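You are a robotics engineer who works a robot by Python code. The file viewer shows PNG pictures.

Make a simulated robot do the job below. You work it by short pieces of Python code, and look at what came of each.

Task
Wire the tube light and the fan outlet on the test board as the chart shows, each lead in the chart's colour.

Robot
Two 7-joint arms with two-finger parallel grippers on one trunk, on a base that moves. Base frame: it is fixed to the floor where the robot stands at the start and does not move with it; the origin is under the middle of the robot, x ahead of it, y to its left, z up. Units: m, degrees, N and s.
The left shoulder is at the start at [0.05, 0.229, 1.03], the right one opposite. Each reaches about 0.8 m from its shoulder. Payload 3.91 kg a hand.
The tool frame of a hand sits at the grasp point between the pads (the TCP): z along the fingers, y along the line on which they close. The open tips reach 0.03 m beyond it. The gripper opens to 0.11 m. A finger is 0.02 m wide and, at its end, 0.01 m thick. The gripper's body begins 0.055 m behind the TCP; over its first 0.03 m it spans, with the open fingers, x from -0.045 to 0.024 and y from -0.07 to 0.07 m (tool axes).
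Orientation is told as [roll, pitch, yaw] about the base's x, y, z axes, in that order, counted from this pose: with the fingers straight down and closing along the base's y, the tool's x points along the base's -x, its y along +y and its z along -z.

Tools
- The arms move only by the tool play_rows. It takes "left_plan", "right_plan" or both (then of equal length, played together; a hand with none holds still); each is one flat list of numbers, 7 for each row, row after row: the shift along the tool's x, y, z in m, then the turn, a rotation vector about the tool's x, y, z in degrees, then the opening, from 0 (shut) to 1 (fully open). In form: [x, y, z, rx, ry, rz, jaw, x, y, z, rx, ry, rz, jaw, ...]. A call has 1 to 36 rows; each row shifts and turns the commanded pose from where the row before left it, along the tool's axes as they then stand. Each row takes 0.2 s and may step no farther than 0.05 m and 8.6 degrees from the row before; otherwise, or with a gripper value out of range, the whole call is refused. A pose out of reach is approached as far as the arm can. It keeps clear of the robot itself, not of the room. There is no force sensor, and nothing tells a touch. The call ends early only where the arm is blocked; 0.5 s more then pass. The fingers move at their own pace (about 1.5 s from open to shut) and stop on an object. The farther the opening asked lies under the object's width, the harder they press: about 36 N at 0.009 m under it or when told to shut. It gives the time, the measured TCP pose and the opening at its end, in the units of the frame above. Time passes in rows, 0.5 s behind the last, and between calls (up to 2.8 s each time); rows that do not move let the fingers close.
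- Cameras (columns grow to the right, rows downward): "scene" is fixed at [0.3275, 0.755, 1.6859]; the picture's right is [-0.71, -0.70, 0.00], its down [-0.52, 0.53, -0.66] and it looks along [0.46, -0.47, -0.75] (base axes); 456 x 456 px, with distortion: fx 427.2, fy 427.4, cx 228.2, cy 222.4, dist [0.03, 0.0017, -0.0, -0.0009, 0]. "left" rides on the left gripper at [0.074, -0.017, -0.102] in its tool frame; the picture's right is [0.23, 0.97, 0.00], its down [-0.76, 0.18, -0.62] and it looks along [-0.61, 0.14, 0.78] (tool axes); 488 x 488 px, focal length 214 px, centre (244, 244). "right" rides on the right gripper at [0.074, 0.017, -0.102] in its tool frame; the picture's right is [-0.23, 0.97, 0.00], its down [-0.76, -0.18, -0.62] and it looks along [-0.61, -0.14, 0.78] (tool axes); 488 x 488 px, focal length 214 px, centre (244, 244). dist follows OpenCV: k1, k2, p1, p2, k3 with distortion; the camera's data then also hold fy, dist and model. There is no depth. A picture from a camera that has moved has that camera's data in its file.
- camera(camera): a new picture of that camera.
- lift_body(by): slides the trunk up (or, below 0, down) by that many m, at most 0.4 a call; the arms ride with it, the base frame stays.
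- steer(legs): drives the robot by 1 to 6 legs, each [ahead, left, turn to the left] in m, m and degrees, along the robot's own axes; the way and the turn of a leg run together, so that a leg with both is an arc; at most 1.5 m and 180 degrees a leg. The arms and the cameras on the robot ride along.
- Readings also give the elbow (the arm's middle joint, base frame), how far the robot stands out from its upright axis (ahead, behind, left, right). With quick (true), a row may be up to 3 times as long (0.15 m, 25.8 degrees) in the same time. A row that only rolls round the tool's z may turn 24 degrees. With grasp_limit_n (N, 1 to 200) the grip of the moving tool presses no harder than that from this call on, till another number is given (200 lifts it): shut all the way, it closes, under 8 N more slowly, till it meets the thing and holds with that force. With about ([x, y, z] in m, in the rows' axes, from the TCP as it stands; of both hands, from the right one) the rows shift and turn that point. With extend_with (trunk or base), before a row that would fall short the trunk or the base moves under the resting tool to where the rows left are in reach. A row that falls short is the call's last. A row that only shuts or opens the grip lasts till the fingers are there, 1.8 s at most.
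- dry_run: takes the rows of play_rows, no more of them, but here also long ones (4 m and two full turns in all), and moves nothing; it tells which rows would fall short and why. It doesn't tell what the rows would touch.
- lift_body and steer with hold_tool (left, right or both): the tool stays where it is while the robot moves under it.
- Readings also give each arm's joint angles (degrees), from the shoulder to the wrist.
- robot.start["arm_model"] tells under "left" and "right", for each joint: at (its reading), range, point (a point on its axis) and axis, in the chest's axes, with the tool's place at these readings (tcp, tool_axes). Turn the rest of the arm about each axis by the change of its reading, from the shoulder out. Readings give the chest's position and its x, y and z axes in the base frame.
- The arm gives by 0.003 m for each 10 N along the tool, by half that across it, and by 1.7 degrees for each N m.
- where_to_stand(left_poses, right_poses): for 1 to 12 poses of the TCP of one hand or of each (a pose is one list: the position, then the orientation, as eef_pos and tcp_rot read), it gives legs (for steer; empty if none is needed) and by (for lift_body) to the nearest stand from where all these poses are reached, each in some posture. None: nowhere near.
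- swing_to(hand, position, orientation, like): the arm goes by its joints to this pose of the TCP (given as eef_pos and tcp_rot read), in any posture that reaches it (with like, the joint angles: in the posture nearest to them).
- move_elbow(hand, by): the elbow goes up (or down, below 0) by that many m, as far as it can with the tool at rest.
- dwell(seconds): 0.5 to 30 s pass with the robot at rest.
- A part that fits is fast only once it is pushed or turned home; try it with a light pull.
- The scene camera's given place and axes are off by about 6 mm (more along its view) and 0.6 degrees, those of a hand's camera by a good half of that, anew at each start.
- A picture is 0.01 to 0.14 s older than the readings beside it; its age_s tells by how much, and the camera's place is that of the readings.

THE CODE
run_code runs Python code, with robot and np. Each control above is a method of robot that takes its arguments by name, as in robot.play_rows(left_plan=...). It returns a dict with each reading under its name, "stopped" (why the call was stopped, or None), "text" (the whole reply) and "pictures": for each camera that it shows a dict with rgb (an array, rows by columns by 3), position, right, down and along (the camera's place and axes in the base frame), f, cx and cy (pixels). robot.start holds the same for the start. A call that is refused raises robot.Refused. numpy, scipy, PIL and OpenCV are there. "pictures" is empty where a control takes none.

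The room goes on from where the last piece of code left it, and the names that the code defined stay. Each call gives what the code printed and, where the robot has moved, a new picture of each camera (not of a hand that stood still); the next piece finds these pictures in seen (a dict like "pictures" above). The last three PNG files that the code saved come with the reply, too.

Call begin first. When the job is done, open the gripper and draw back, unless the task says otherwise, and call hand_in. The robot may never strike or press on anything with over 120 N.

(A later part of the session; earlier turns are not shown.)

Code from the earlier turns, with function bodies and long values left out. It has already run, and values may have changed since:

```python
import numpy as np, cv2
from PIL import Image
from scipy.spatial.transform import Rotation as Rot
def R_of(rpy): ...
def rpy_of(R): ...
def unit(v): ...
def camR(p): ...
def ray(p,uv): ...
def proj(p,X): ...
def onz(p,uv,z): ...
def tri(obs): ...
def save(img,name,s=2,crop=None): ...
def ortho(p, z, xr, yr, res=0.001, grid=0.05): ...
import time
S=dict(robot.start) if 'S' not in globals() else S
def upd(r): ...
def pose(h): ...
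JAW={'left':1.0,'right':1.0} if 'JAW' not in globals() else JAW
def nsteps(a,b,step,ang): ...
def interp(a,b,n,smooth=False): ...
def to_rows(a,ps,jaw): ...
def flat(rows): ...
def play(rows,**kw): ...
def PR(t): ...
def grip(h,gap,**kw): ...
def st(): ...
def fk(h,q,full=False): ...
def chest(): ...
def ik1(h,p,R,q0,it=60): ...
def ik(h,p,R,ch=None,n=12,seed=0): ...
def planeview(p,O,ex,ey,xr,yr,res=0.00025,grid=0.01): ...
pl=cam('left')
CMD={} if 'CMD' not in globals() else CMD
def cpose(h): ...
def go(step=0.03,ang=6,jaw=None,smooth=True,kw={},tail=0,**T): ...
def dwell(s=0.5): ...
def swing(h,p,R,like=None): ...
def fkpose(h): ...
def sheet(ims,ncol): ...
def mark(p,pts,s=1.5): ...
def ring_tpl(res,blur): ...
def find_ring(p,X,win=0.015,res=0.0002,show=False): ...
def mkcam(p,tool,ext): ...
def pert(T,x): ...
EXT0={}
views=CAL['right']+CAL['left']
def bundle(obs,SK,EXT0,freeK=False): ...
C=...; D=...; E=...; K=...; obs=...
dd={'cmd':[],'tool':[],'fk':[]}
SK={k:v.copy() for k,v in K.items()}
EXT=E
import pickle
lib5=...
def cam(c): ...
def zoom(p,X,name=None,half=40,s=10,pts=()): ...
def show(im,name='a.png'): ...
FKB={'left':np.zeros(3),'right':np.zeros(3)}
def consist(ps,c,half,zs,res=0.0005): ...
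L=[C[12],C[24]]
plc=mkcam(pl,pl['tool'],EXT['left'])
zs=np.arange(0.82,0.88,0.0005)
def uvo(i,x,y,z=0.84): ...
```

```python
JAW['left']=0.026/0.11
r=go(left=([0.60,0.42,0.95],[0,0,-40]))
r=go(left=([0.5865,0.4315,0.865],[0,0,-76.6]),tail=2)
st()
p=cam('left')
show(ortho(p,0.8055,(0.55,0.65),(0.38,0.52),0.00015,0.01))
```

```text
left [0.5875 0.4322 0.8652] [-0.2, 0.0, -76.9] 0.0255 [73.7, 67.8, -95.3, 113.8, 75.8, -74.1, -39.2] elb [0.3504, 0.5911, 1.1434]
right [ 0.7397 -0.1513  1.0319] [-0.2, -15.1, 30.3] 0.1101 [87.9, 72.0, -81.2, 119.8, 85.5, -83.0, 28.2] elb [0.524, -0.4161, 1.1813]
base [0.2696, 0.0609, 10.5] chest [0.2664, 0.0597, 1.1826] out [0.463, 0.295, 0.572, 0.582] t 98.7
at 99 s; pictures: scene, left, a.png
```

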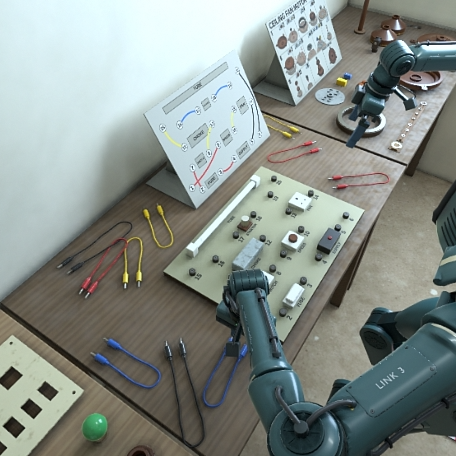

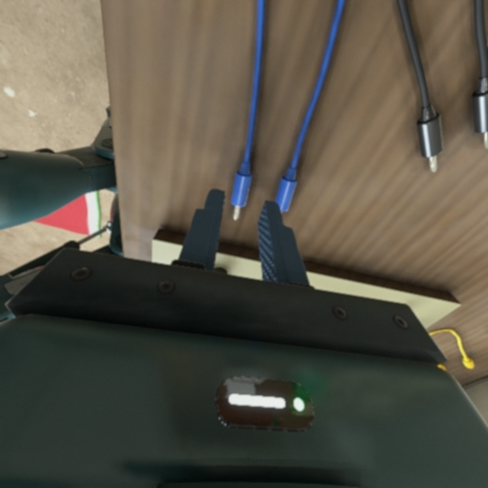

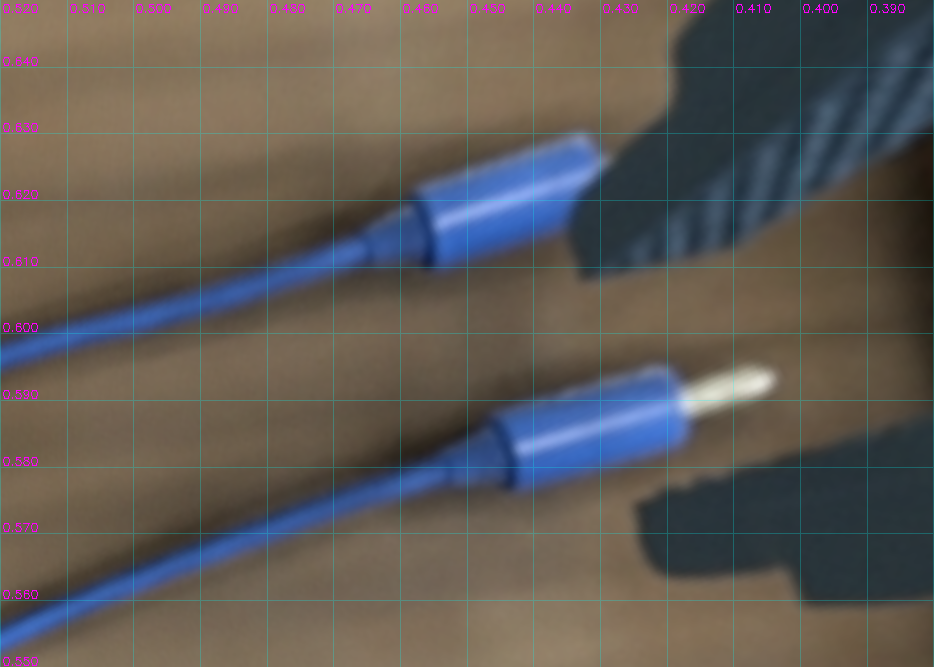

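```python
r=go(left=([0.586,0.431,0.8325],[0,0,-76.6]),step=0.012,tail=1)
r=grip('left',0.0); print(S['left_finger_gap'])
p=cam('left'); zoom(p,(244,190),'a.png',60,6)
r=go(left=([0.586,0.44,0.92],[0,0,-76.6]),step=0.02,tail=1)
st()
```

```text
0.0106
left [0.5861 0.4416 0.9209] [-0.2, 0.0, -76.9] 0.0106 [78.7, 71.1, -91.3, 116.6, 81.4, -81.1, -41.2] elb [0.3336, 0.5962, 1.1597]
right [ 0.7396 -0.1513  1.0319] [-0.2, -15.1, 30.3] 0.1101 [87.6, 72.1, -81.4, 119.9, 85.2, -82.7, 28.2] elb [0.5236, -0.4192, 1.1853]
base [0.2696, 0.0609, 10.5] chest [0.2671, 0.0597, 1.1853] out [0.463, 0.295, 0.579, 0.582] t 101.9
at 102 s; pictures: scene, left, a.png
```

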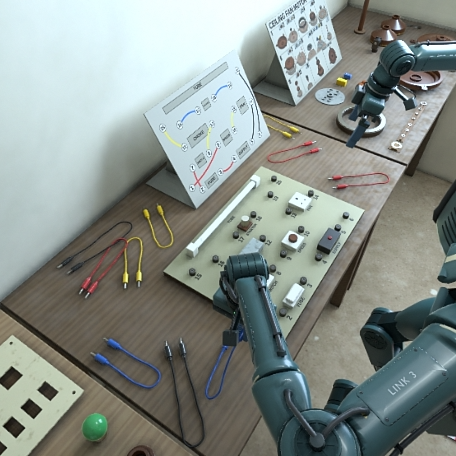

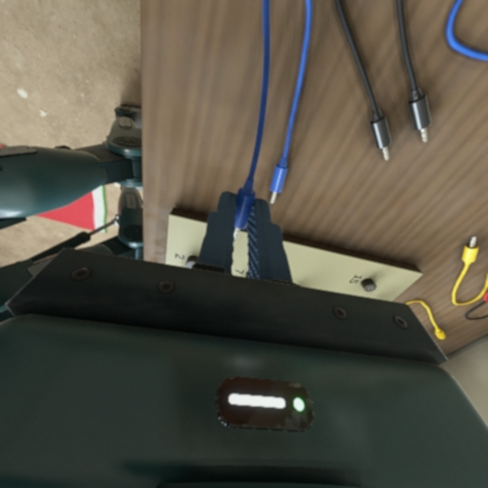

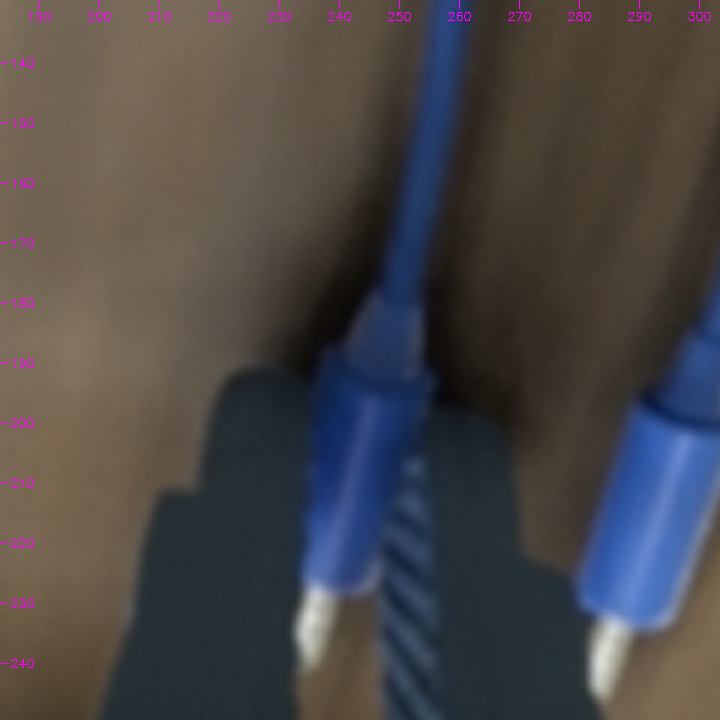

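```python
r=go(left=([0.60,0.45,1.05],[0,-25,-70]),right=([0.66,0.08,1.02],[0,-45,75]))
r=go(left=([0.64,0.43,1.20],[0,-55,-60]),right=([0.66,0.16,1.04],[0,-60,85]),step=0.02)
st()
ps=[]
for i in range(4):
    dwell(0.5); ps.append(cam('right'))
show(sheet([cv2.resize(np.ascontiguousarray(p['rgb'][:280][::-1,::-1]),None,fx=1.4,fy=1.4) for p in ps],2))
```

```text
left [0.6419 0.4301 1.201 ] [-0.2, -54.8, -60.3] 0.0106 [89.0, 79.3, -64.7, 101.3, 134.0, -74.5, -44.9] elb [0.2946, 0.6041, 1.1863]
right [0.66   0.158  1.0421] [-0.3, -60.0, 85.2] 0.1101 [72.7, 42.4, -79.9, 122.8, 71.9, -35.5, 7.3] elb [0.6203, -0.3053, 1.1115]
base [0.2696, 0.061, 10.5] chest [0.2664, 0.0614, 1.1798] out [0.479, 0.295, 0.59, 0.487] t 106.7
at 109 s; pictures: scene, right, left, a.png
```

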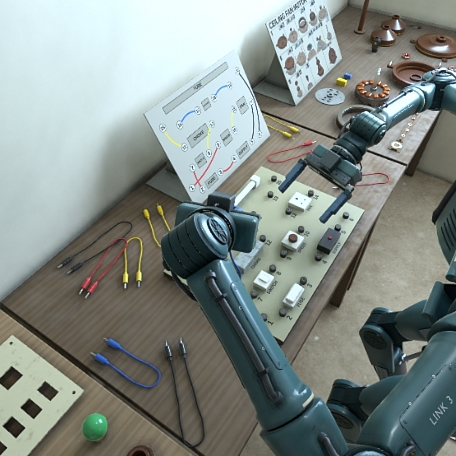

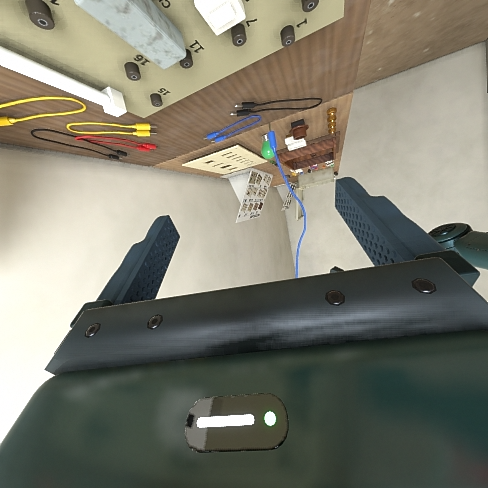

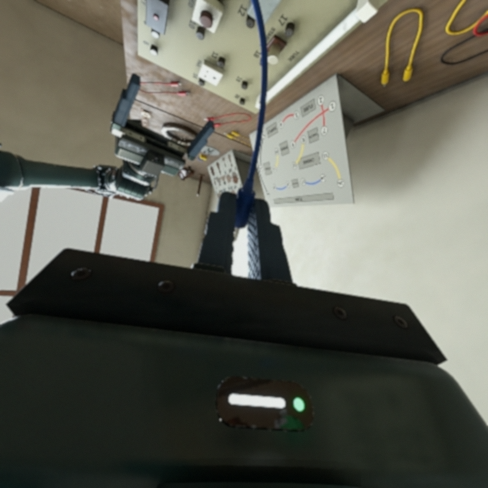

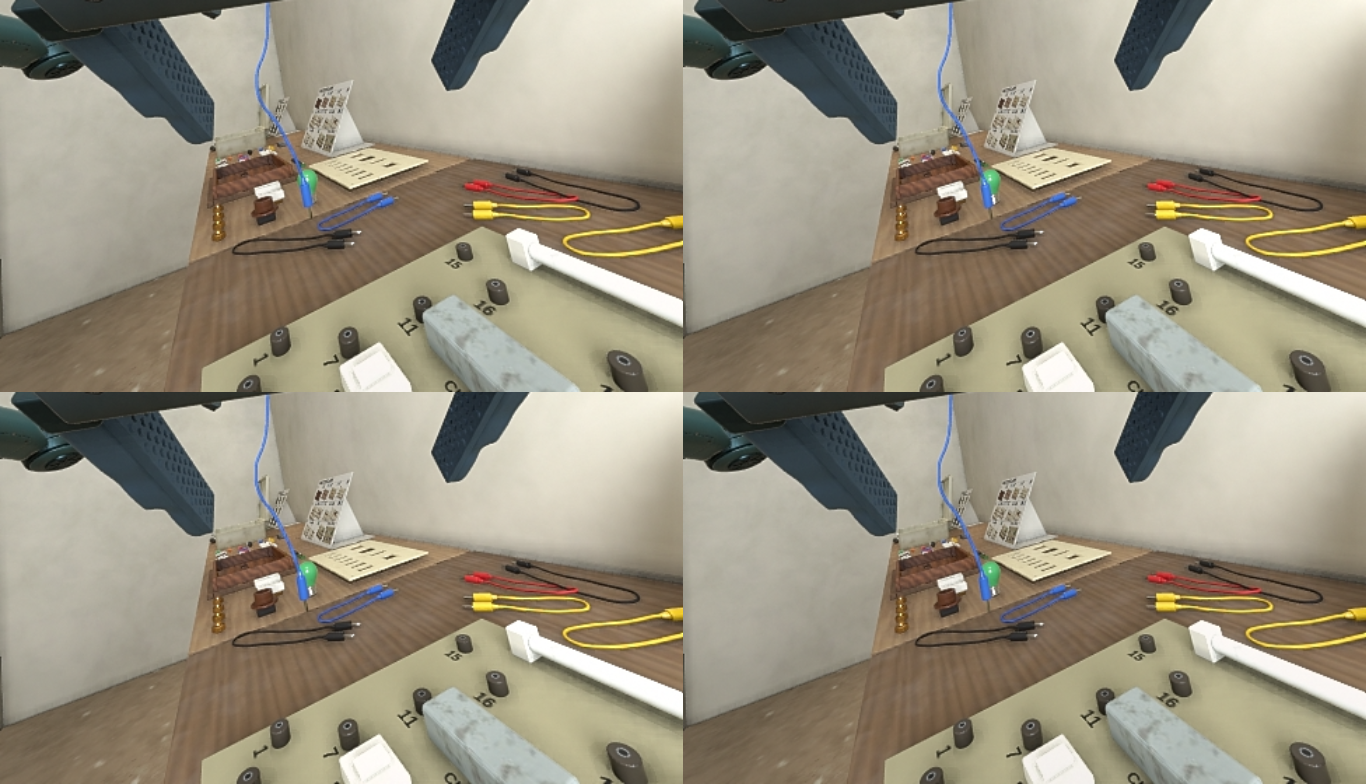

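```python
r=go(left=([0.68,0.17,1.27],[0,-60,-50]),right=([0.68,-0.02,1.0],[0,-35,90]),step=0.02,jaw=None)
dwell(1.5); v1=cam('right')
r=go(right=([0.60,0.06,1.0],[0,-35,35])); dwell(0.5); v2=cam('right')
st()
show(np.hstack([zoom(v,(244,140),None,130,2.5 and 3) for v in (v1,v2)]))
```

```text
off right [ 0.0244 -0.0238  0.0022] 17.2
left [0.6792 0.1697 1.2691] [0.3, -60.1, -50.6] 0.0106 [108.9, 47.3, -74.5, 117.1, 99.0, -51.2, 18.4] elb [0.4438, 0.5453, 1.2588]
right [0.6244 0.0361 1.0024] [0.2, -35.0, 52.0] 0.1101 [79.1, 52.4, -85.1, 143.9, 55.5, -70.9, 53.6] elb [0.5968, -0.3497, 1.1413]
base [0.2696, 0.061, 10.5] chest [0.2672, 0.0595, 1.1794] out [0.457, 0.295, 0.509, 0.523] t 116.2
at 116 s; pictures: scene, right, left, a.png
```

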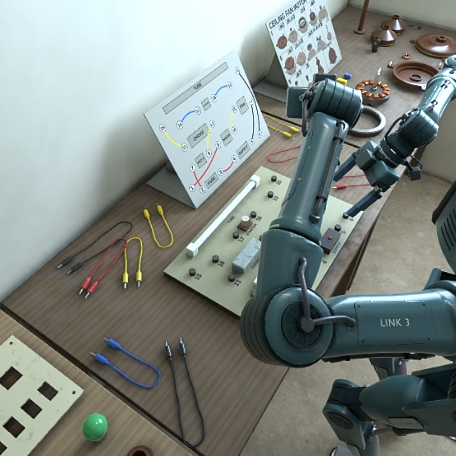

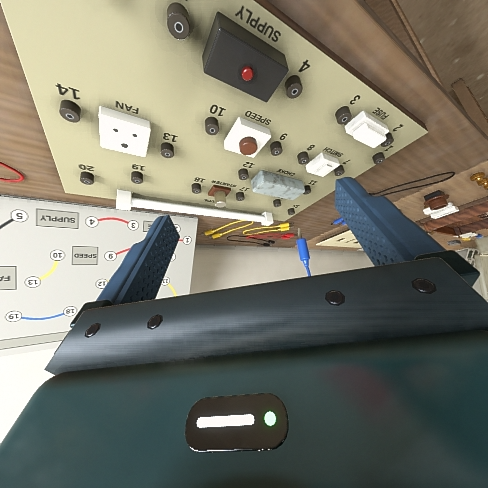

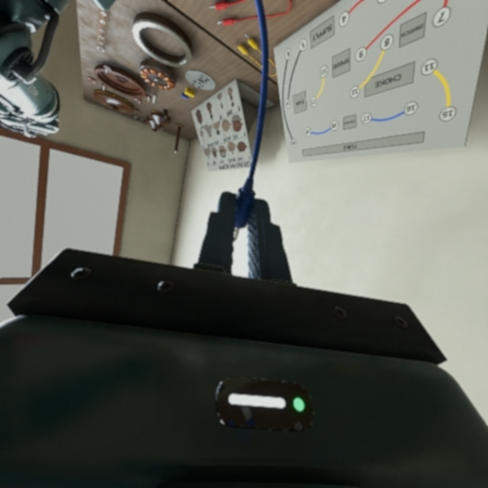

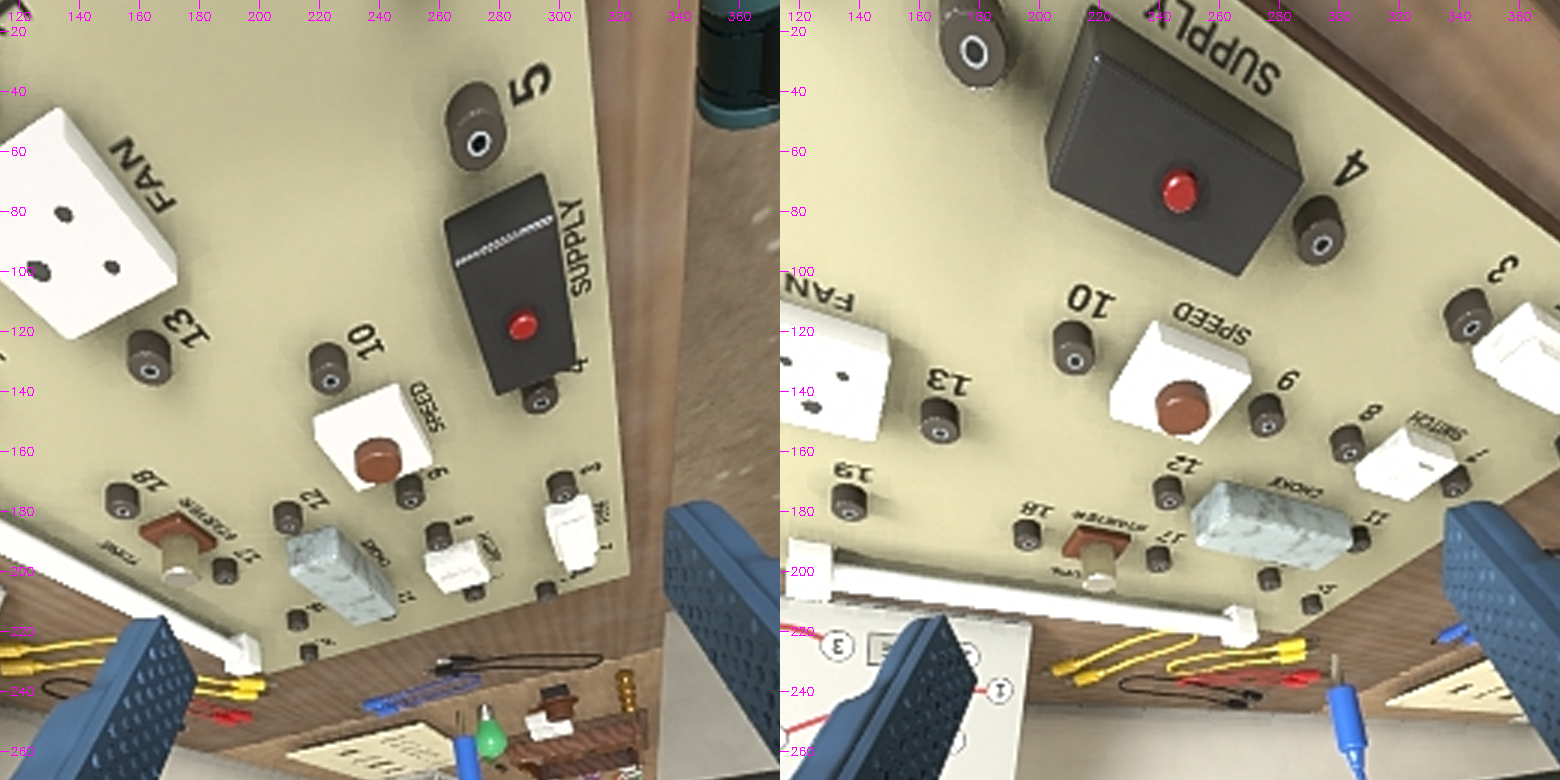

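```python
print(r['text'][:400]); print({k:v for k,v in r.items() if k not in('text','pictures') and not k.startswith(('left','right'))})
a,e1=tri([(v1,(266.5,246.5)),(v2,(298,227.5))]); b,e2=tri([(v1,(268.3,255.5)),(v2,(300.5,238.5))])
print(a,e1,b,e2,unit(a-b))
show(np.hstack([zoom(v,b,None,35,10) for v in (v1,v2)]))
```

```text
time: 115.7
left_eef_pos: [0.6793, 0.1697, 1.2693]
left_tcp_rot: [0.3, -60.1, -50.6]
left_finger_gap: 0.0106
left_joint angles: [108.9, 47.3, -74.5, 117.1, 99.0, -51.2, 18.4]
left_elbow: [0.4438, 0.5453, 1.2588]
right_eef_pos: [0.6244, 0.0362, 1.0022]
right_tcp_rot: [0.1, -35.0, 52.1]
right_finger_gap: 0.1101
right_joint angles: [79.1, 52.4, -85.2, 143.8, 55.6, -70.8, 53.5]
right_elbow: [0.5968, -
{'stopped': None, 'time': 115.7, 'trunk travel left (down, up)': [-0.4, 0.103], 'robot x, y, heading': [0.2696, 0.0609, 10.5], 'stands out': [0.457, 0.295, 0.509, 0.523], 'chest position': [0.2672, 0.0594, 1.1795], 'chest axes': [[0.9828, 0.1846, -0.0001], [-0.1846, 0.9828, 0.0], [0.0001, 0.0, 1.0]]}
[0.6801 0.1787 0.953 ] [0.0015, 0.0015] [0.6797 0.1783 0.9677] [0.0013, 0.0013] [ 0.0248  0.0244 -0.9994]
at 116 s; pictures: a.png
```

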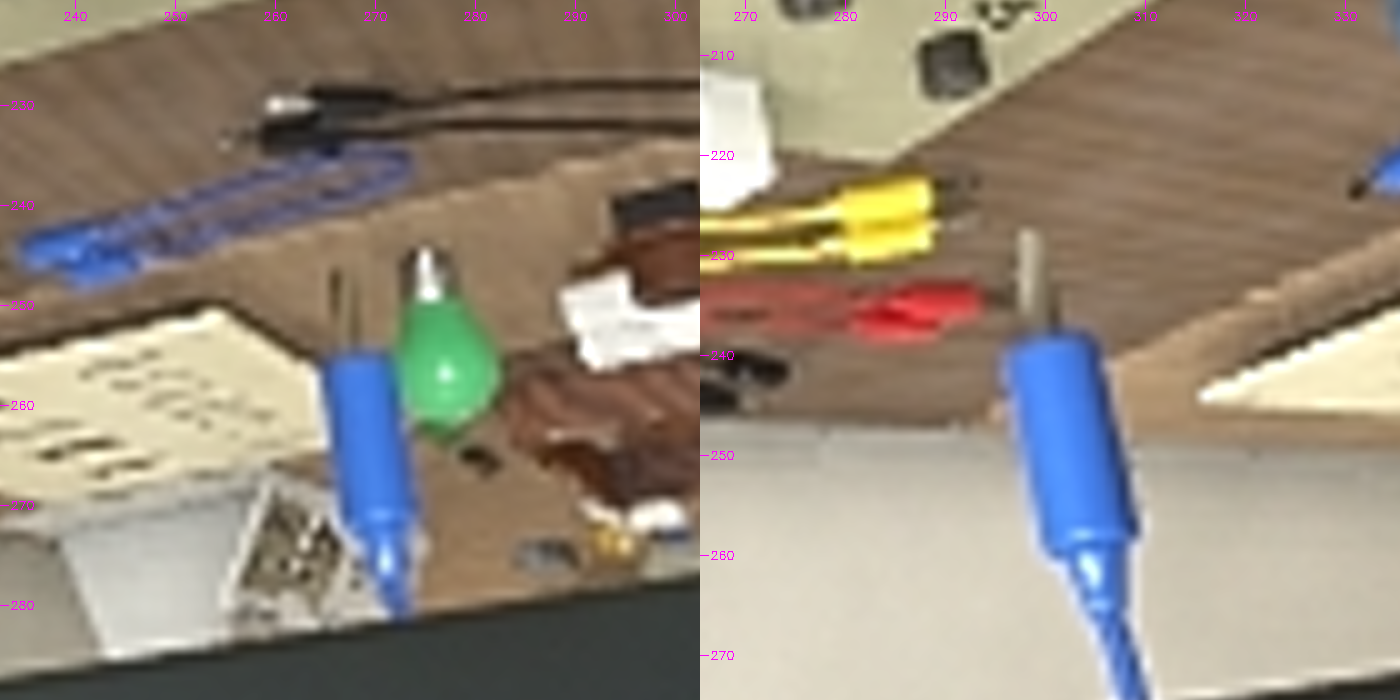

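```python
print(r['text'][-500:])
lib6=r'''
from scipy.optimize import minimize
from scipy.ndimage import map_coordinates
RB,LB,LP,RP=0.0055,0.025,0.015,0.002
def go(step=0.03,ang=6,jaw=None,smooth=True,kw={},tail=0,**T):
    T={h:PR(t) for h,t in T.items()}
    n=max(nsteps(cpose(h),t,step,ang) for h,t in T.items())
    if jaw is not None:
        for h in T: JAW[h]=jaw
    rows={h:to_rows(cpose(h),interp(cpose(h),t,n,smooth)+[t]*tail,JAW[h]) for h,t in T.items()}
    r=play(rows,**kw); bad=False
    for h,t in T.items():
        CMD[h]=t
        p,R=pose(h); e=np.linalg.norm(p-t[0]); a=np.degrees(Rot.from_matrix(R.T@t[1]).magnitude())
        if e>0.005 or a>2 or r.get('stopped'):
            print('  off',h,p-t[0],round(a,1),r['text'].split('chest axes')[-1][-300:]); bad=True
    if bad:
        for h in T: CMD.pop(h)
        raise RuntimeError('move fell short')
    return r
def basis(d):
    a=unit(np.cross(d,[0.3,0.9,0.1] if abs(d@unit([0.3,0.9,0.1]))<0.9 else [1,0,0])); return a,np.cross(d,a)
def circ(F,d,s,r,n=24):
    a,b=basis(d); t=np.arange(n)*2*np.pi/n
    return F+s*d+r*(np.cos(t)[:,None]*a+np.sin(t)[:,None]*b)
def hulls(p,F,d):
    H=lambda *c: cv2.convexHull(proj(p,np.vstack([circ(F,d,*x) for x in c])).astype(np.float32))[:,0]
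    return H((0,RB),(-LB,RB)),H((0,RP*0.9),(LP-0.004,RP),(LP-0.0015,RP*0.8),(LP,0.0005)),H((-LB,0.0042),(-LB-0.008,0.0022))
def overlay(p,F,d,half=35,s=8,pts=(),extra=[]):
    u=np.round(proj(p,F-0.006*d)).astype(int); im=zoom(p,u,None,half,s,pts); o=u-half
    for h in list(hulls(p,F,d))+list(extra):
        cv2.polylines(im,[np.round(((h-o+0.5)*s-0.5)*16).astype(np.int32)],True,(0,255,0),1,cv2.LINE_AA,4)
    return im
def like(rgb,col):
    f=rgb.astype(np.float32); r,g,b=f[...,0],f[...,1],f[...,2]; m=f.max(2)+12
    if col=='blue': v=((b-np.maximum(r,g*0.8))/m-0.12)/0.25
    if col=='red': v=((r-np.maximum(g,b))/m-0.22)/0.25
    if col=='yellow': v=((np.minimum(r,g*1.15)-b)/m-0.3)/0.25
    if col=='black': v=(95-f.mean(2))/45
    return np.clip(v,0,1)
def sil(p,F,d):
    # silhouette samples (3D point, outward 3D step, weight)
    v=F-0.01*d-p['position']; n=unit(np.cross(d,v)); w=np.cross(n,d); w=w*np.sign(w@v); out=[]
    for sg in(-1,1):
        for s in np.linspace(-0.023,-0.002,8): out.append((F+s*d+sg*RB*n,sg*n,1,0))
        for s in (-0.028,-0.031): out.append((F+s*d+sg*(0.0042+(s+LB)*0.25)*n,sg*n,0.6,1))
        for s in (0.006,0.009,0.012): out.append((F+s*d+sg*RP*n,sg*n,0.8,2))
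    c=np.sign(d@v)
    for t in(-0.8,-0.6,0.6,0.8):
        out.append((F+RB*(t*n-c*np.sqrt(1-t*t)*w),d,1.5,0))
    for t in(-0.85,0.85): out.append((F-LB*d+RB*(t*n+c*np.sqrt(1-t*t)*w),-d,0.7,0))
    out.append((F+LP*d,d,1.5,2))
    return [np.array(x) for x in zip(*out)]
def edge_score(p,F,d,L,dl=1.0,vis=None):
    X,N,W,T=sil(p,F,d); u=proj(p,X); n=proj(p,X+1e-4*N)-u; n/=np.linalg.norm(n,axis=1)[:,None]
    def smp(I,q): return map_coordinates(I,[q[:,1],q[:,0]],order=1,mode='nearest')
    a,b=u-dl*n,u+dl*n
    g=np.sqrt(sum((smp(p['rgb'][...,k].astype(np.float32),a)-smp(p['rgb'][...,k].astype(np.float32),b))**2 for k in range(3))) if 'ch' not in p else np.sqrt(sum((smp(c,a)-smp(c,b))**2 for c in p['ch']))
    sc=np.tanh(g/120)+np.where(T<2,0.7*(smp(L,a)-smp(L,b)),0)
    if vis is not None: W=W*vis(p,X)
    return (sc*W).sum()
def prep(p):
    p['ch']=[p['rgb'][...,k].astype(np.float32) for k in range(3)]; return p
def tilt(d,a,b):
    u,v=basis(d); return unit(d+a*u+b*v)
def fit_hang(views,col,X0,rad=0.04,d0=(0,0,-1),radz=None):
    d0=unit(d0); Ls=[like(p['rgb'],col) for p in views]; [prep(p) for p in views]
    g=np.arange(-rad,rad+1e-6,0.002); gz=g if radz is None else np.arange(-radz,radz+1e-6,0.002)
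    G=np.array(X0)+np.stack(np.meshgrid(g,g,gz),-1).reshape(-1,3); tot=np.zeros(len(G))
    for p,L in zip(views,Ls):
        n=unit(np.cross(d0,X0-p['position'])); Lb=cv2.GaussianBlur(L,(0,0),0.8)
        def sm(s,t):
            u=proj(p,G+s*d0+t*n); return map_coordinates(Lb,[u[:,1],u[:,0]],order=1)
        ins=np.mean([sm(s,t) for s in(-0.003,-0.012,-0.022) for t in(-0.003,0.003)],0)
        ou=np.mean([sm(s,t) for s in(-0.003,-0.012,-0.022) for t in(-0.009,0.009)]+[sm(0.005,t) for t in(-0.004,0,0.004)]+[sm(-0.031,t) for t in(-0.006,0.006)],0)
        tot+=ins-ou
    F=G[np.argmax(tot)]; d=d0; c0=tot.max()/len(views)
    for dl in(2.5,1.5,0.9):
        def un(x):
            dd=tilt(d,x[3]*0.06,x[4]*0.06); return F-0.012*d+x[:3]*0.001+0.012*dd,dd
        f=lambda x:-sum(edge_score(p,*un(x),L,dl) for p,L in zip(views,Ls))
        s=minimize(f,np.zeros(5),method='Nelder-Mead',options=dict(initial_simplex=np.r_[np.zeros((1,5)),np.eye(5)*dl*0.6],xatol=0.02,fatol=0.01,maxfev=500))
        F,d=un(s.x)
    return F,d,(round(c0,2),round(-s.fun/len(views),1))
TH=np.radians(35); FT=np.array([0.0105,0,0.0345]); DT=np.array([np.sin(TH),0,np.cos(TH)])
def hold_pose(F,d,yaw,Ft=FT,dt=DT):
    # tool pose that puts the in-hand plug (Ft,dt) at (F,d), the fingers pointing toward yaw
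    e=np.array([np.cos(np.radians(yaw)),np.sin(np.radians(yaw)),0]); d=unit(d); e=unit(e-(e@d)*d)
    et=np.array([0,0,1.]); et=unit(et-(et@dt)*dt)
    R=np.array([d,e,np.cross(d,e)]).T@np.array([dt,et,np.cross(dt,et)])
    return np.array(F)-R@Ft,R
DOWN=np.array([0,0,-1.])
def ev(yaw): return np.array([np.cos(np.radians(yaw)),np.sin(np.radians(yaw)),0])
'''
open('lib6.py','w').write(lib6); exec(lib6)
t0=time.time(); F,d,sc=fit_hang([v1,v2],'blue',np.array([0.68,0.17,0.96])); print(F,d,sc,time.time()-t0)
show(np.hstack([overlay(v,F,d) for v in(v1,v2)]))
CMD.pop('right')
r=go(left=([0.77,0.17,1.27],[0,-60,-50]),right=([0.70,0.03,1.0],[0,-35,60]),step=0.02); st()
```

```text
lbow: [0.5968, -0.3497, 1.1413]
right hand out of reach, approached as far as the arm can: row 7 (row 7: joint 4 at its end (1 is at the shoulder); short by 0.007 m and 3.0 degrees)
right joints allow a turn about the tool's z of: [160.0, -270.0]
trunk travel left (down, up): [-0.4, 0.103]
robot x, y, heading: [0.2696, 0.0609, 10.5]
stands out: [0.457, 0.295, 0.509, 0.523]
chest position: [0.2672, 0.0594, 1.1795]
chest axes: [[0.9828, 0.1846, -0.0001], [-0.1846, 0.9828, 0.0], [0.0001, 0.0, 1.0]]
[0.6806 0.1788 0.9682] [ 0.0142 -0.0002 -0.9999] (np.float64(0.96), np.float64(34.1)) 0.8416972160339355
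left [0.7713 0.1701 1.2715] [0.3, -60.1, -50.6] 0.0106 [104.6, 37.2, -75.4, 97.4, 101.3, -51.3, 4.4] elb [0.4854, 0.5113, 1.2527]
right [0.7013 0.0277 0.9986] [0.1, -35.2, 60.0] 0.1101 [79.5, 55.6, -84.1, 128.1, 68.6, -59.3, 26.8] elb [0.5912, -0.3639, 1.1468]
base [0.2695, 0.061, 10.5] chest [0.265, 0.0587, 1.1823] out [0.547, 0.295, 0.469, 0.534] t 117.8
at 118 s; pictures: scene, right, left, a.png
```

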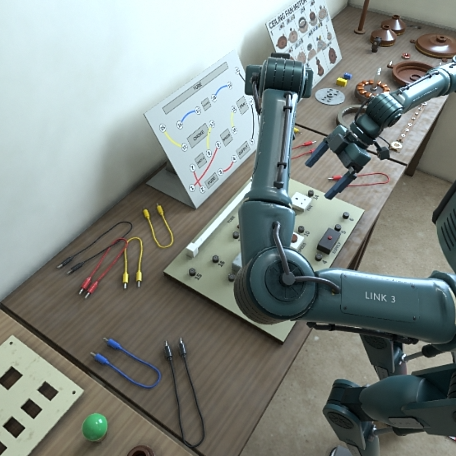

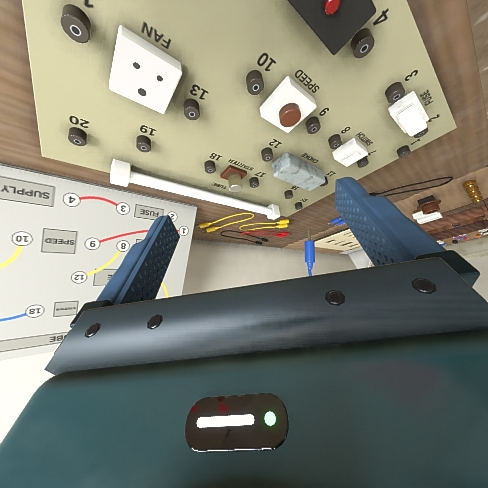

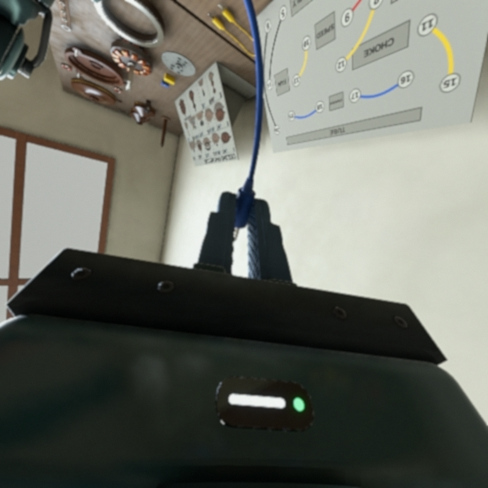

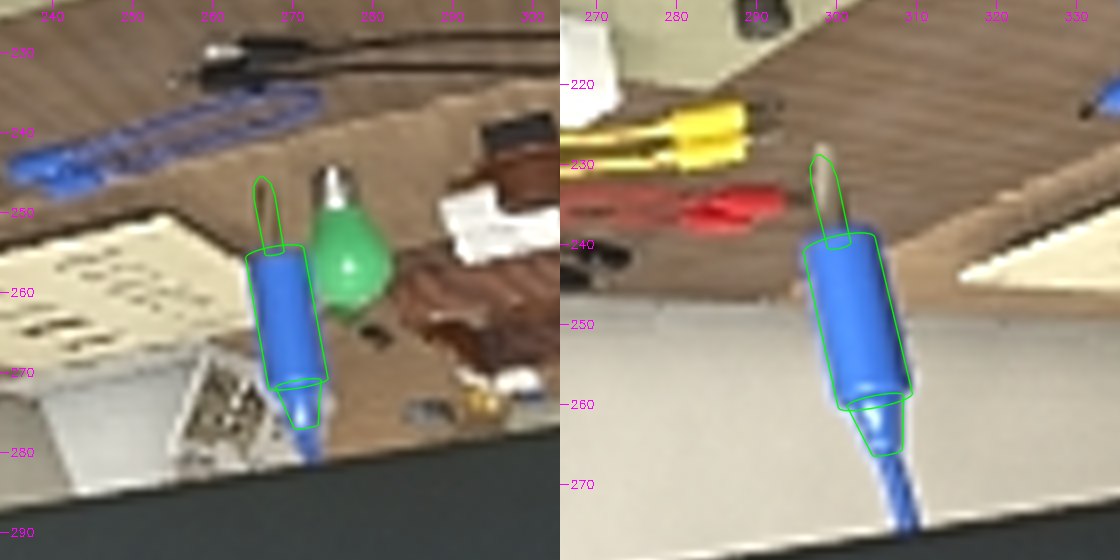

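```python
X0=F+np.array([0.09,0,0])
JAW['right']=0.045/0.11
vs=[]
for yaw in (95,45):
    r=go(right=hold_pose(X0-0.06*ev(yaw)+[0,0,0.005],DOWN,yaw)); dwell(1.0); vs.append(cam('right'))
F,d,sc=fit_hang(vs,'blue',X0,0.024); print(F,d,sc)
show(np.hstack([overlay(v,F,d) for v in vs]))
r=go(right=hold_pose(F-0.05*ev(60),d,60))
r=go(right=hold_pose(F,d,60),step=0.012); dwell(0.7)
v=cam('right'); show(overlay(v,F,d,50,7),'b.png'); st()
```

```text
[0.7716 0.1774 0.9681] [-0.0171 -0.0373 -0.9992] (np.float64(0.95), np.float64(33.9))
left [0.7711 0.1704 1.2711] [0.3, -60.1, -50.4] 0.0106 [104.2, 37.6, -75.6, 98.0, 100.9, -50.8, 4.6] elb [0.4872, 0.5101, 1.2532]
right [0.767  0.1659 1.001 ] [-0.3, -32.6, 60.1] 0.0446 [84.8, 25.5, -88.0, 98.5, 70.8, -60.9, 27.2] elb [0.6615, -0.2176, 1.1616]
base [0.2696, 0.061, 10.5] chest [0.2671, 0.0595, 1.186] out [0.553, 0.295, 0.47, 0.401] t 129.4
at 129 s; pictures: scene, right, a.png, b.png
```

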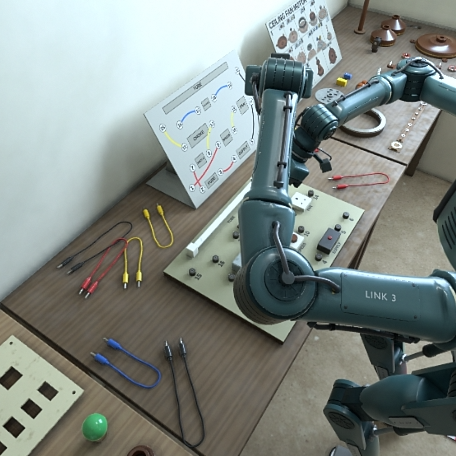

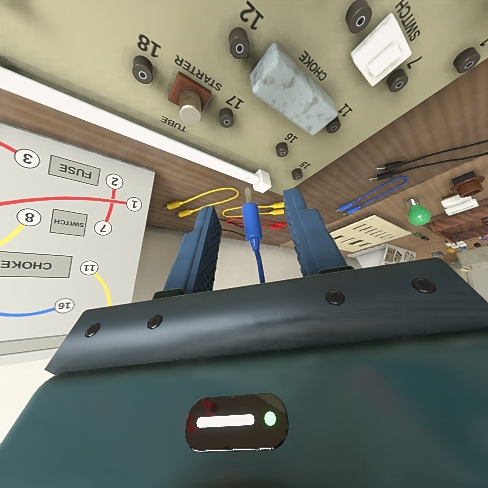

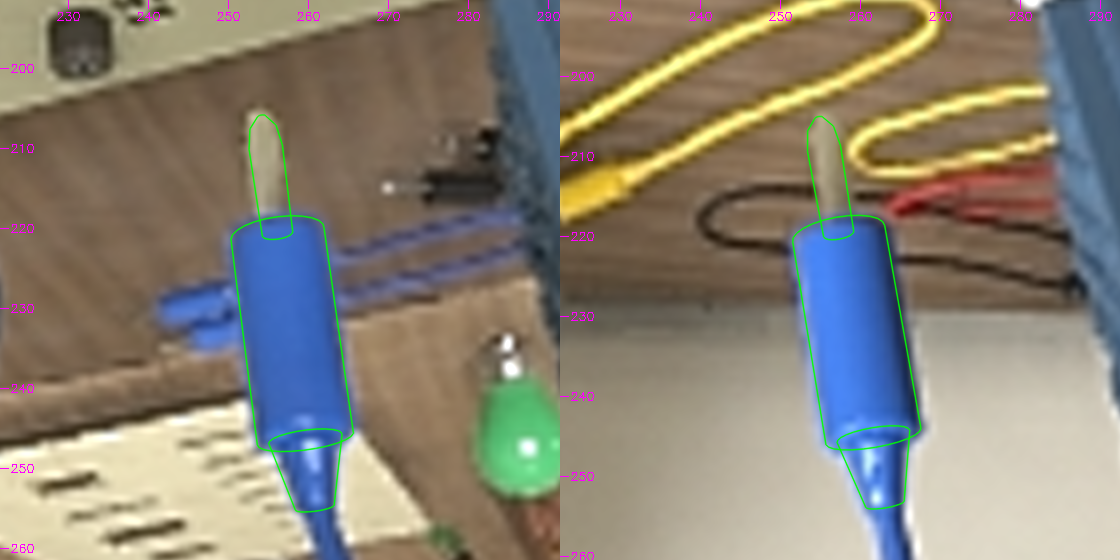

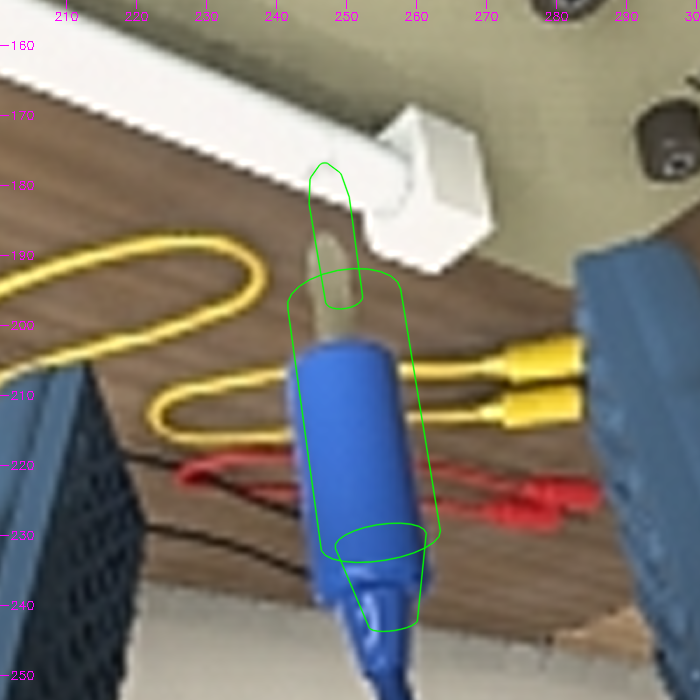

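```python
lib7=r'''
def fit_one(p,col,F0,d0,rad=0.02):
    F,d,sc=fit_hang0([p],col,F0,rad,d0)
    L=like(p['rgb'],col); prep(p)
    for dl in(2.0,1.0):
        def un(x):
            dd=tilt(d,x[2]*0.06,x[3]*0.06); return F+np.array([x[0],x[1],0])*0.001,dd
        f=lambda x:-edge_score(p,*un(x),L,dl)+((un(x)[1]-d0)**2).sum()/0.1**2
        s=minimize(f,np.zeros(4),method='Nelder-Mead',options=dict(initial_simplex=np.r_[np.zeros((1,4)),np.eye(4)*dl*0.6],xatol=0.02,fatol=0.01,maxfev=400))
        F,d=un(s.x)
    return F,d,(round(sc,2),round(-s.fun,1))
def fit_hang0(views,col,X0,rad,d0):
    g=np.arange(-rad,rad+1e-6,0.001)
    G=np.array(X0)+np.stack(np.meshgrid(g,g,[0.]),-1).reshape(-1,3); tot=np.zeros(len(G))
    for p in views:
        n=unit(np.cross(d0,X0-p['position'])); Lb=cv2.GaussianBlur(like(p['rgb'],col),(0,0),0.8)
        def sm(s,t):
            u=proj(p,G+s*d0+t*n); return map_coordinates(Lb,[u[:,1],u[:,0]],order=1)
        ins=np.mean([sm(s,t) for s in(0,-0.003,-0.012,-0.022) for t in(-0.003,0.003)],0)
        ou=np.mean([sm(s,t) for s in(-0.003,-0.012,-0.022) for t in(-0.008,0.008)]+[sm(0.006,t) for t in(-0.004,0,0.004)]+[sm(-0.031,t) for t in(-0.006,0.006)],0)
        tot+=ins-ou
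    return G[np.argmax(tot)],d0,tot.max()
def dth(th): return np.array([np.sin(np.radians(th)),0,np.cos(np.radians(th))])
def Fth(th): return np.array([0.0075,0,0.03])+0.0055*dth(th)
def gpose(F,d,yaw,th): return hold_pose(F,d,yaw,Fth(th),dth(th))
'''
open('lib7.py','w').write(lib7); exec(lib7)
F1,d1,sc=fit_one(v,'blue',F,d); print(F1-F,d1,sc)
r=go(right=gpose(F,DOWN,60,41),step=0.012,ang=3); dwell(1.5)
v=cam('right'); F1,d1,sc=fit_one(v,'blue',F,d); print(F1-F,d1,sc); show(overlay(v,F1,d1,50,7),'b.png')
```

```text
[0.0083 0.0093 0.    ] [-0.0381 -0.0554 -0.9977] (np.float64(1.0), np.float64(34.8))
[ 0.0002 -0.0003  0.    ] [-0.0184 -0.0426 -0.9989] (np.float64(1.0), np.float64(39.0))
at 132 s; pictures: scene, right, b.png
```

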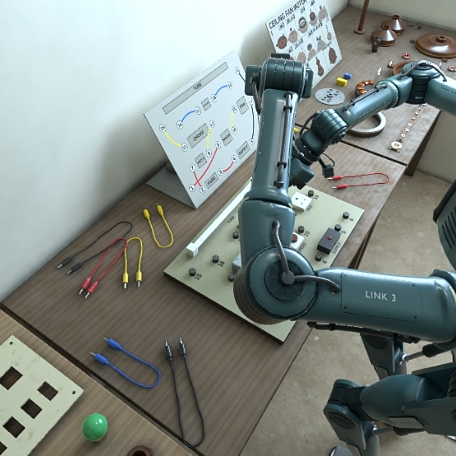

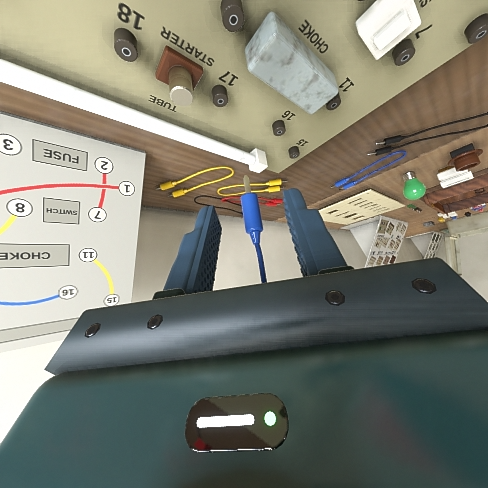

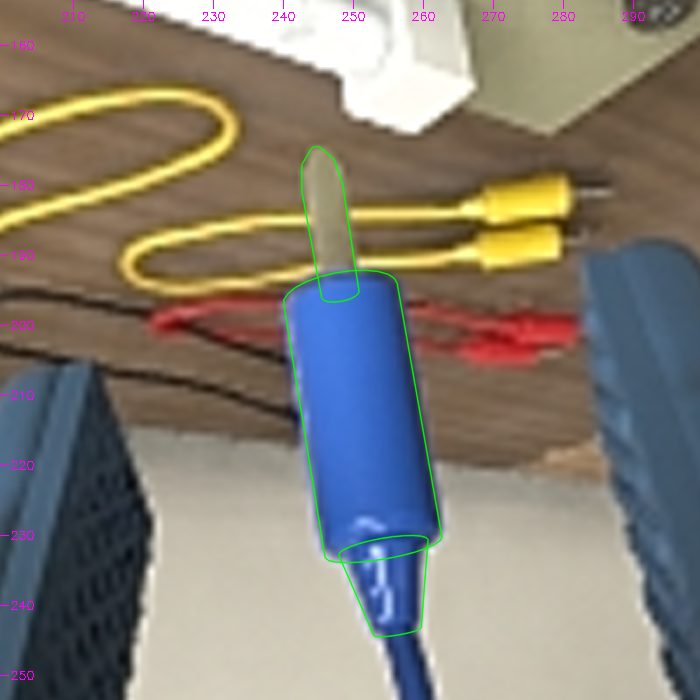

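```python
r=grip('right',0.0); print(S['right_finger_gap'])
v=cam('right'); show(overlay(v,F1,d1,50,7),'b.png')
P,R=v['tool']; HELD={'right':(R.T@(F1-P),R.T@d1)}; print(HELD)
r=upd(robot.lift_body(by=0.08,hold_tool='both')); st()
for yaw in(40,70,100):
    for pit in(0,-15): print(yaw,pit,ik('right',[0.74,0.10,1.20],[0,pit,yaw],n=1))
```

```text
0.0102
{'right': (array([0.0097, 0.0015, 0.0335]), array([ 0.6894, -0.0026,  0.7244]))}
left [0.7697 0.1691 1.271 ] [0.2, -60.1, -50.4] 0.0106 [96.9, 40.8, -80.4, 104.9, 92.8, -42.3, 6.6] elb [0.4796, 0.5231, 1.2958]
right [0.7659 0.1643 0.9989] [-0.2, -41.0, 60.0] 0.0102 [73.3, 28.7, -91.7, 99.8, 53.1, -46.4, 32.3] elb [0.6459, -0.2346, 1.1833]
base [0.2695, 0.0609, 10.5] chest [0.2663, 0.0597, 1.263] out [0.547, 0.295, 0.481, 0.418] t 134.4
40 0 [(21.0, array([110.,  19., -95.,  85., 109., -94.,  36.]), array([ 0.65 , -0.186,  1.365]))]
40 -15 [(30.0, array([107.,  27., -90.,  98.,  96., -85.,  43.]), array([ 0.648, -0.225,  1.349]))]
70 0 [(22.0, array([110.,  19., -95.,  85., 109., -93.,   6.]), array([ 0.65 , -0.186,  1.365]))]
70 -15 [(31.0, array([104.,  28., -87.,  96., 101., -84.,   9.]), array([ 0.65 , -0.234,  1.334]))]
100 0 [(22.0, array([110.,  19., -95.,  85., 109., -93., -24.]), array([ 0.649, -0.186,  1.366]))]
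100 -15 [(28.0, array([103.,  27., -85.,  90., 108., -87., -25.]), array([ 0.653, -0.228,  1.327]))]
at 134 s; pictures: scene, right, b.png
```

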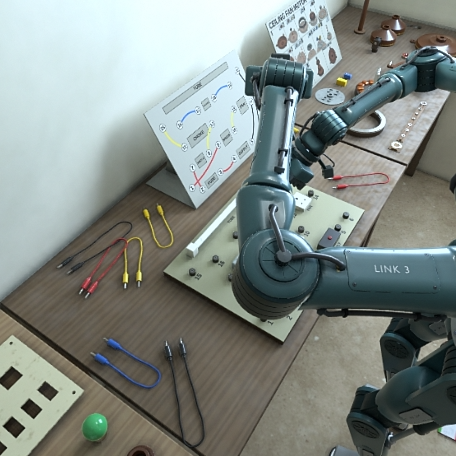

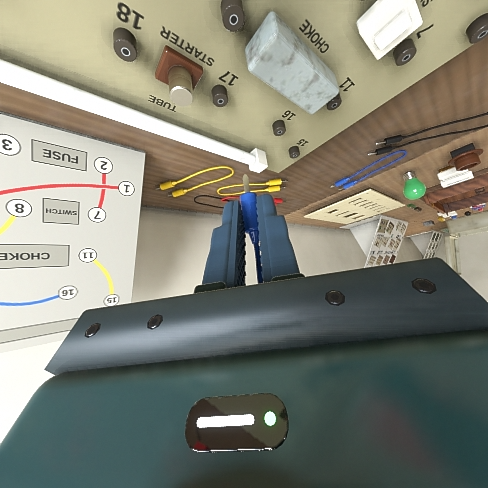

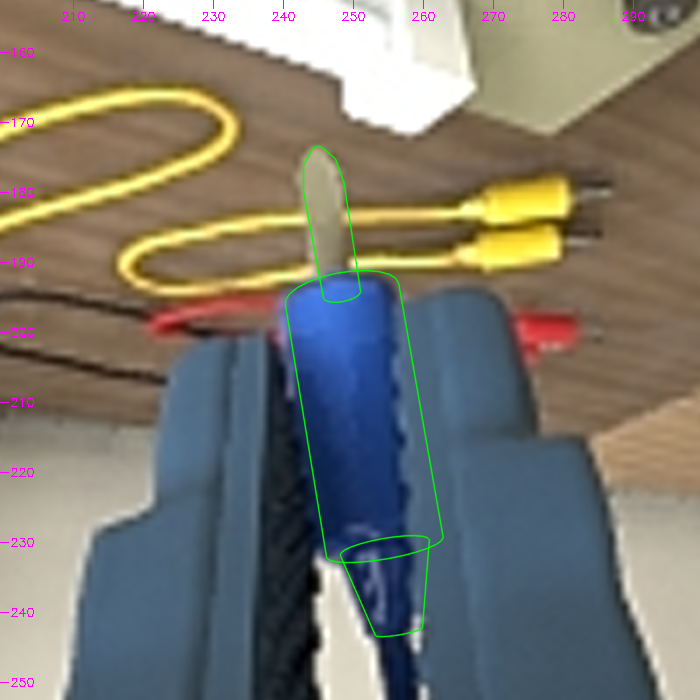

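```python
r=go(left=([0.77,0.24,1.20],[0,-50,-50]),right=([0.75,0.08,1.07],[0,-30,65]))
r=go(left=([0.77,0.25,1.12],[0,-40,-50]),right=([0.74,0.06,1.16],[0,-15,70]))
r=go(left=([0.76,0.19,1.06],[0,-35,-50]),right=([0.74,0.06,1.23],[0,-10,70]))
s0=cam('scene'); l0=cam('left')
r=grip('left',0.06)
r=go(left=([0.73,0.27,1.06],[0,-50,-65])); dwell(2.0)
st(); show(np.hstack([s0['rgb'],l0['rgb'][:456]]))
```

```text
left [0.7308 0.2696 1.0606] [0.2, -49.9, -65.5] 0.0598 [73.5, 53.8, -82.9, 101.2, 111.0, -44.1, -43.6] elb [0.4201, 0.5629, 1.2097]
right [0.7397 0.0595 1.2279] [-0.2, -10.1, 70.0] 0.0102 [104.1, 31.4, -81.0, 95.3, 102.4, -94.9, 7.1] elb [0.644, -0.2487, 1.3334]
base [0.2696, 0.0609, 10.5] chest [0.266, 0.0599, 1.2627] out [0.542, 0.295, 0.533, 0.438] t 142.2
at 142 s; pictures: scene, right, left, a.png
```

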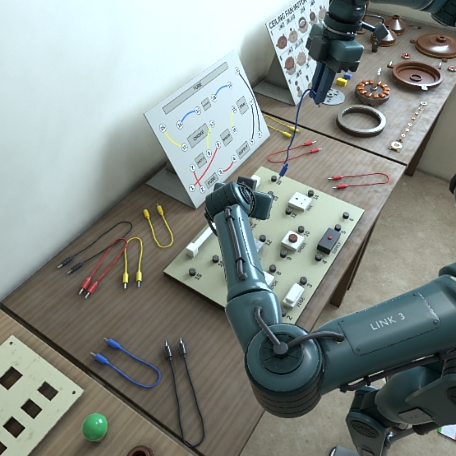

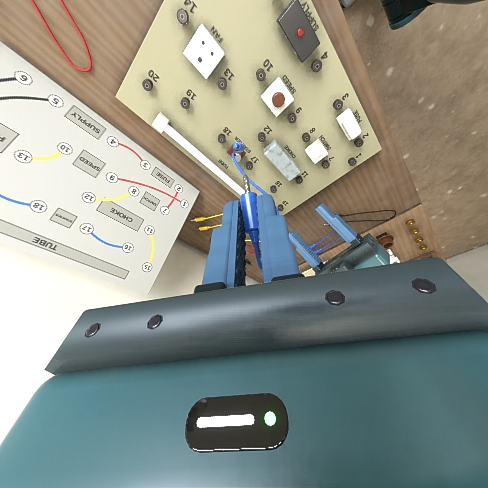

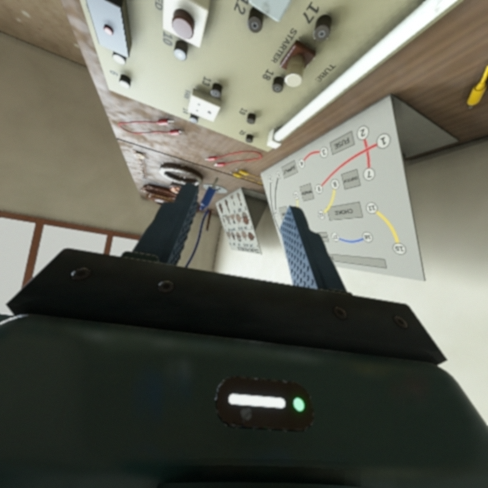

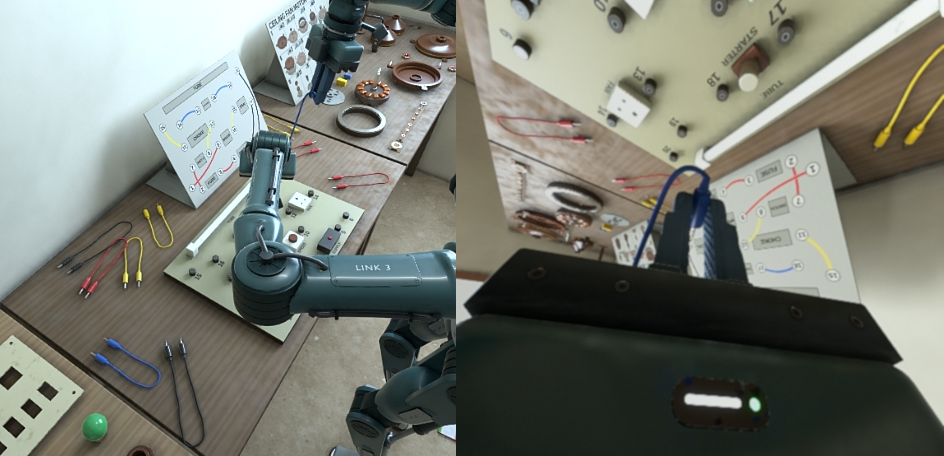

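```python
vl=cam('left'); vr=cam('right')
X0,e=tri([(vl,(208,197)),(vr,(237,147))]); print(X0,e); X0=X0+[0,0,-0.012]
lib8=r'''
def locate(h,col,X0,yaws,rad=0.024,off=0.06):
    vs=[]; JAW[h]=0.045/0.11
    for yaw in yaws:
        go(**{h:hold_pose(X0-off*ev(yaw)+[0,0,0.005],DOWN,yaw)}); dwell(0.8); vs.append(cam(h))
    F,d,sc=fit_hang(vs,col,X0,rad); print('hang',F,d,sc)
    return F,d,[overlay(v,F,d,30,6) for v in vs]
def approach(h,col,F,d,yaw,ths=(37,40,43,46)):
    d_=unit(d+DOWN*0.001)
    go(**{h:gpose(F-0.05*ev(yaw),d_,yaw,ths[0])})
    for th in ths:
        go(step=0.012,ang=3,**{h:gpose(F,d_,yaw,th)}); dwell(1.0)
        v=cam(h); F1,d1,sc=fit_one(v,col,F,d); dv=(F1-F)*1000; print('th',th,'disp',dv.round(1),d1.round(3),sc)
        if np.linalg.norm(dv)<3.0: break
    return F1,d1,th,overlay(v,F1,d1,30,6)
'''
open('lib8.py','w').write(lib8); exec(lib8)
F,d,ims=locate('left','blue',X0,(-85,-35))
F1,d1,th,im=approach('left','blue',F,d,-55)
show(np.hstack(ims+[im])); st()
```

```text
[0.7727 0.0969 1.0046] [0.0009, 0.0009]
hang [0.7527 0.1231 0.9936] [-0.0495  0.6175 -0.785 ] (np.float64(0.8), np.float64(33.9))
th 37 disp [ 25.  -26.3   0. ] [-0.175  0.486 -0.857] (np.float64(0.4), np.float64(30.8))
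th 40 disp [ 23.  -27.7   0. ] [-0.174  0.557 -0.812] (np.float64(0.47), np.float64(34.0))
th 43 disp [ 17.6 -22.4   0. ] [-0.146  0.595 -0.79 ] (np.float64(0.75), np.float64(34.2))
th 46 disp [ 12.9 -17.7   0. ] [-0.107  0.608 -0.787] (np.float64(0.99), np.float64(34.5))
left [0.7421 0.112  1.0268] [22.4, -12.7, -60.6] 0.0445 [93.1, 10.4, -104.7, 97.3, 64.9, -71.3, 25.3] elb [0.5699, 0.3857, 1.2705]
right [0.7396 0.0595 1.2279] [-0.2, -10.1, 70.0] 0.0103 [104.9, 31.4, -81.6, 95.1, 103.0, -94.7, 7.0] elb [0.6454, -0.2489, 1.3342]
base [0.2696, 0.0609, 10.5] chest [0.2667, 0.0597, 1.2619] out [0.521, 0.295, 0.322, 0.437] t 160.7
at 161 s; pictures: scene, left, a.png
```

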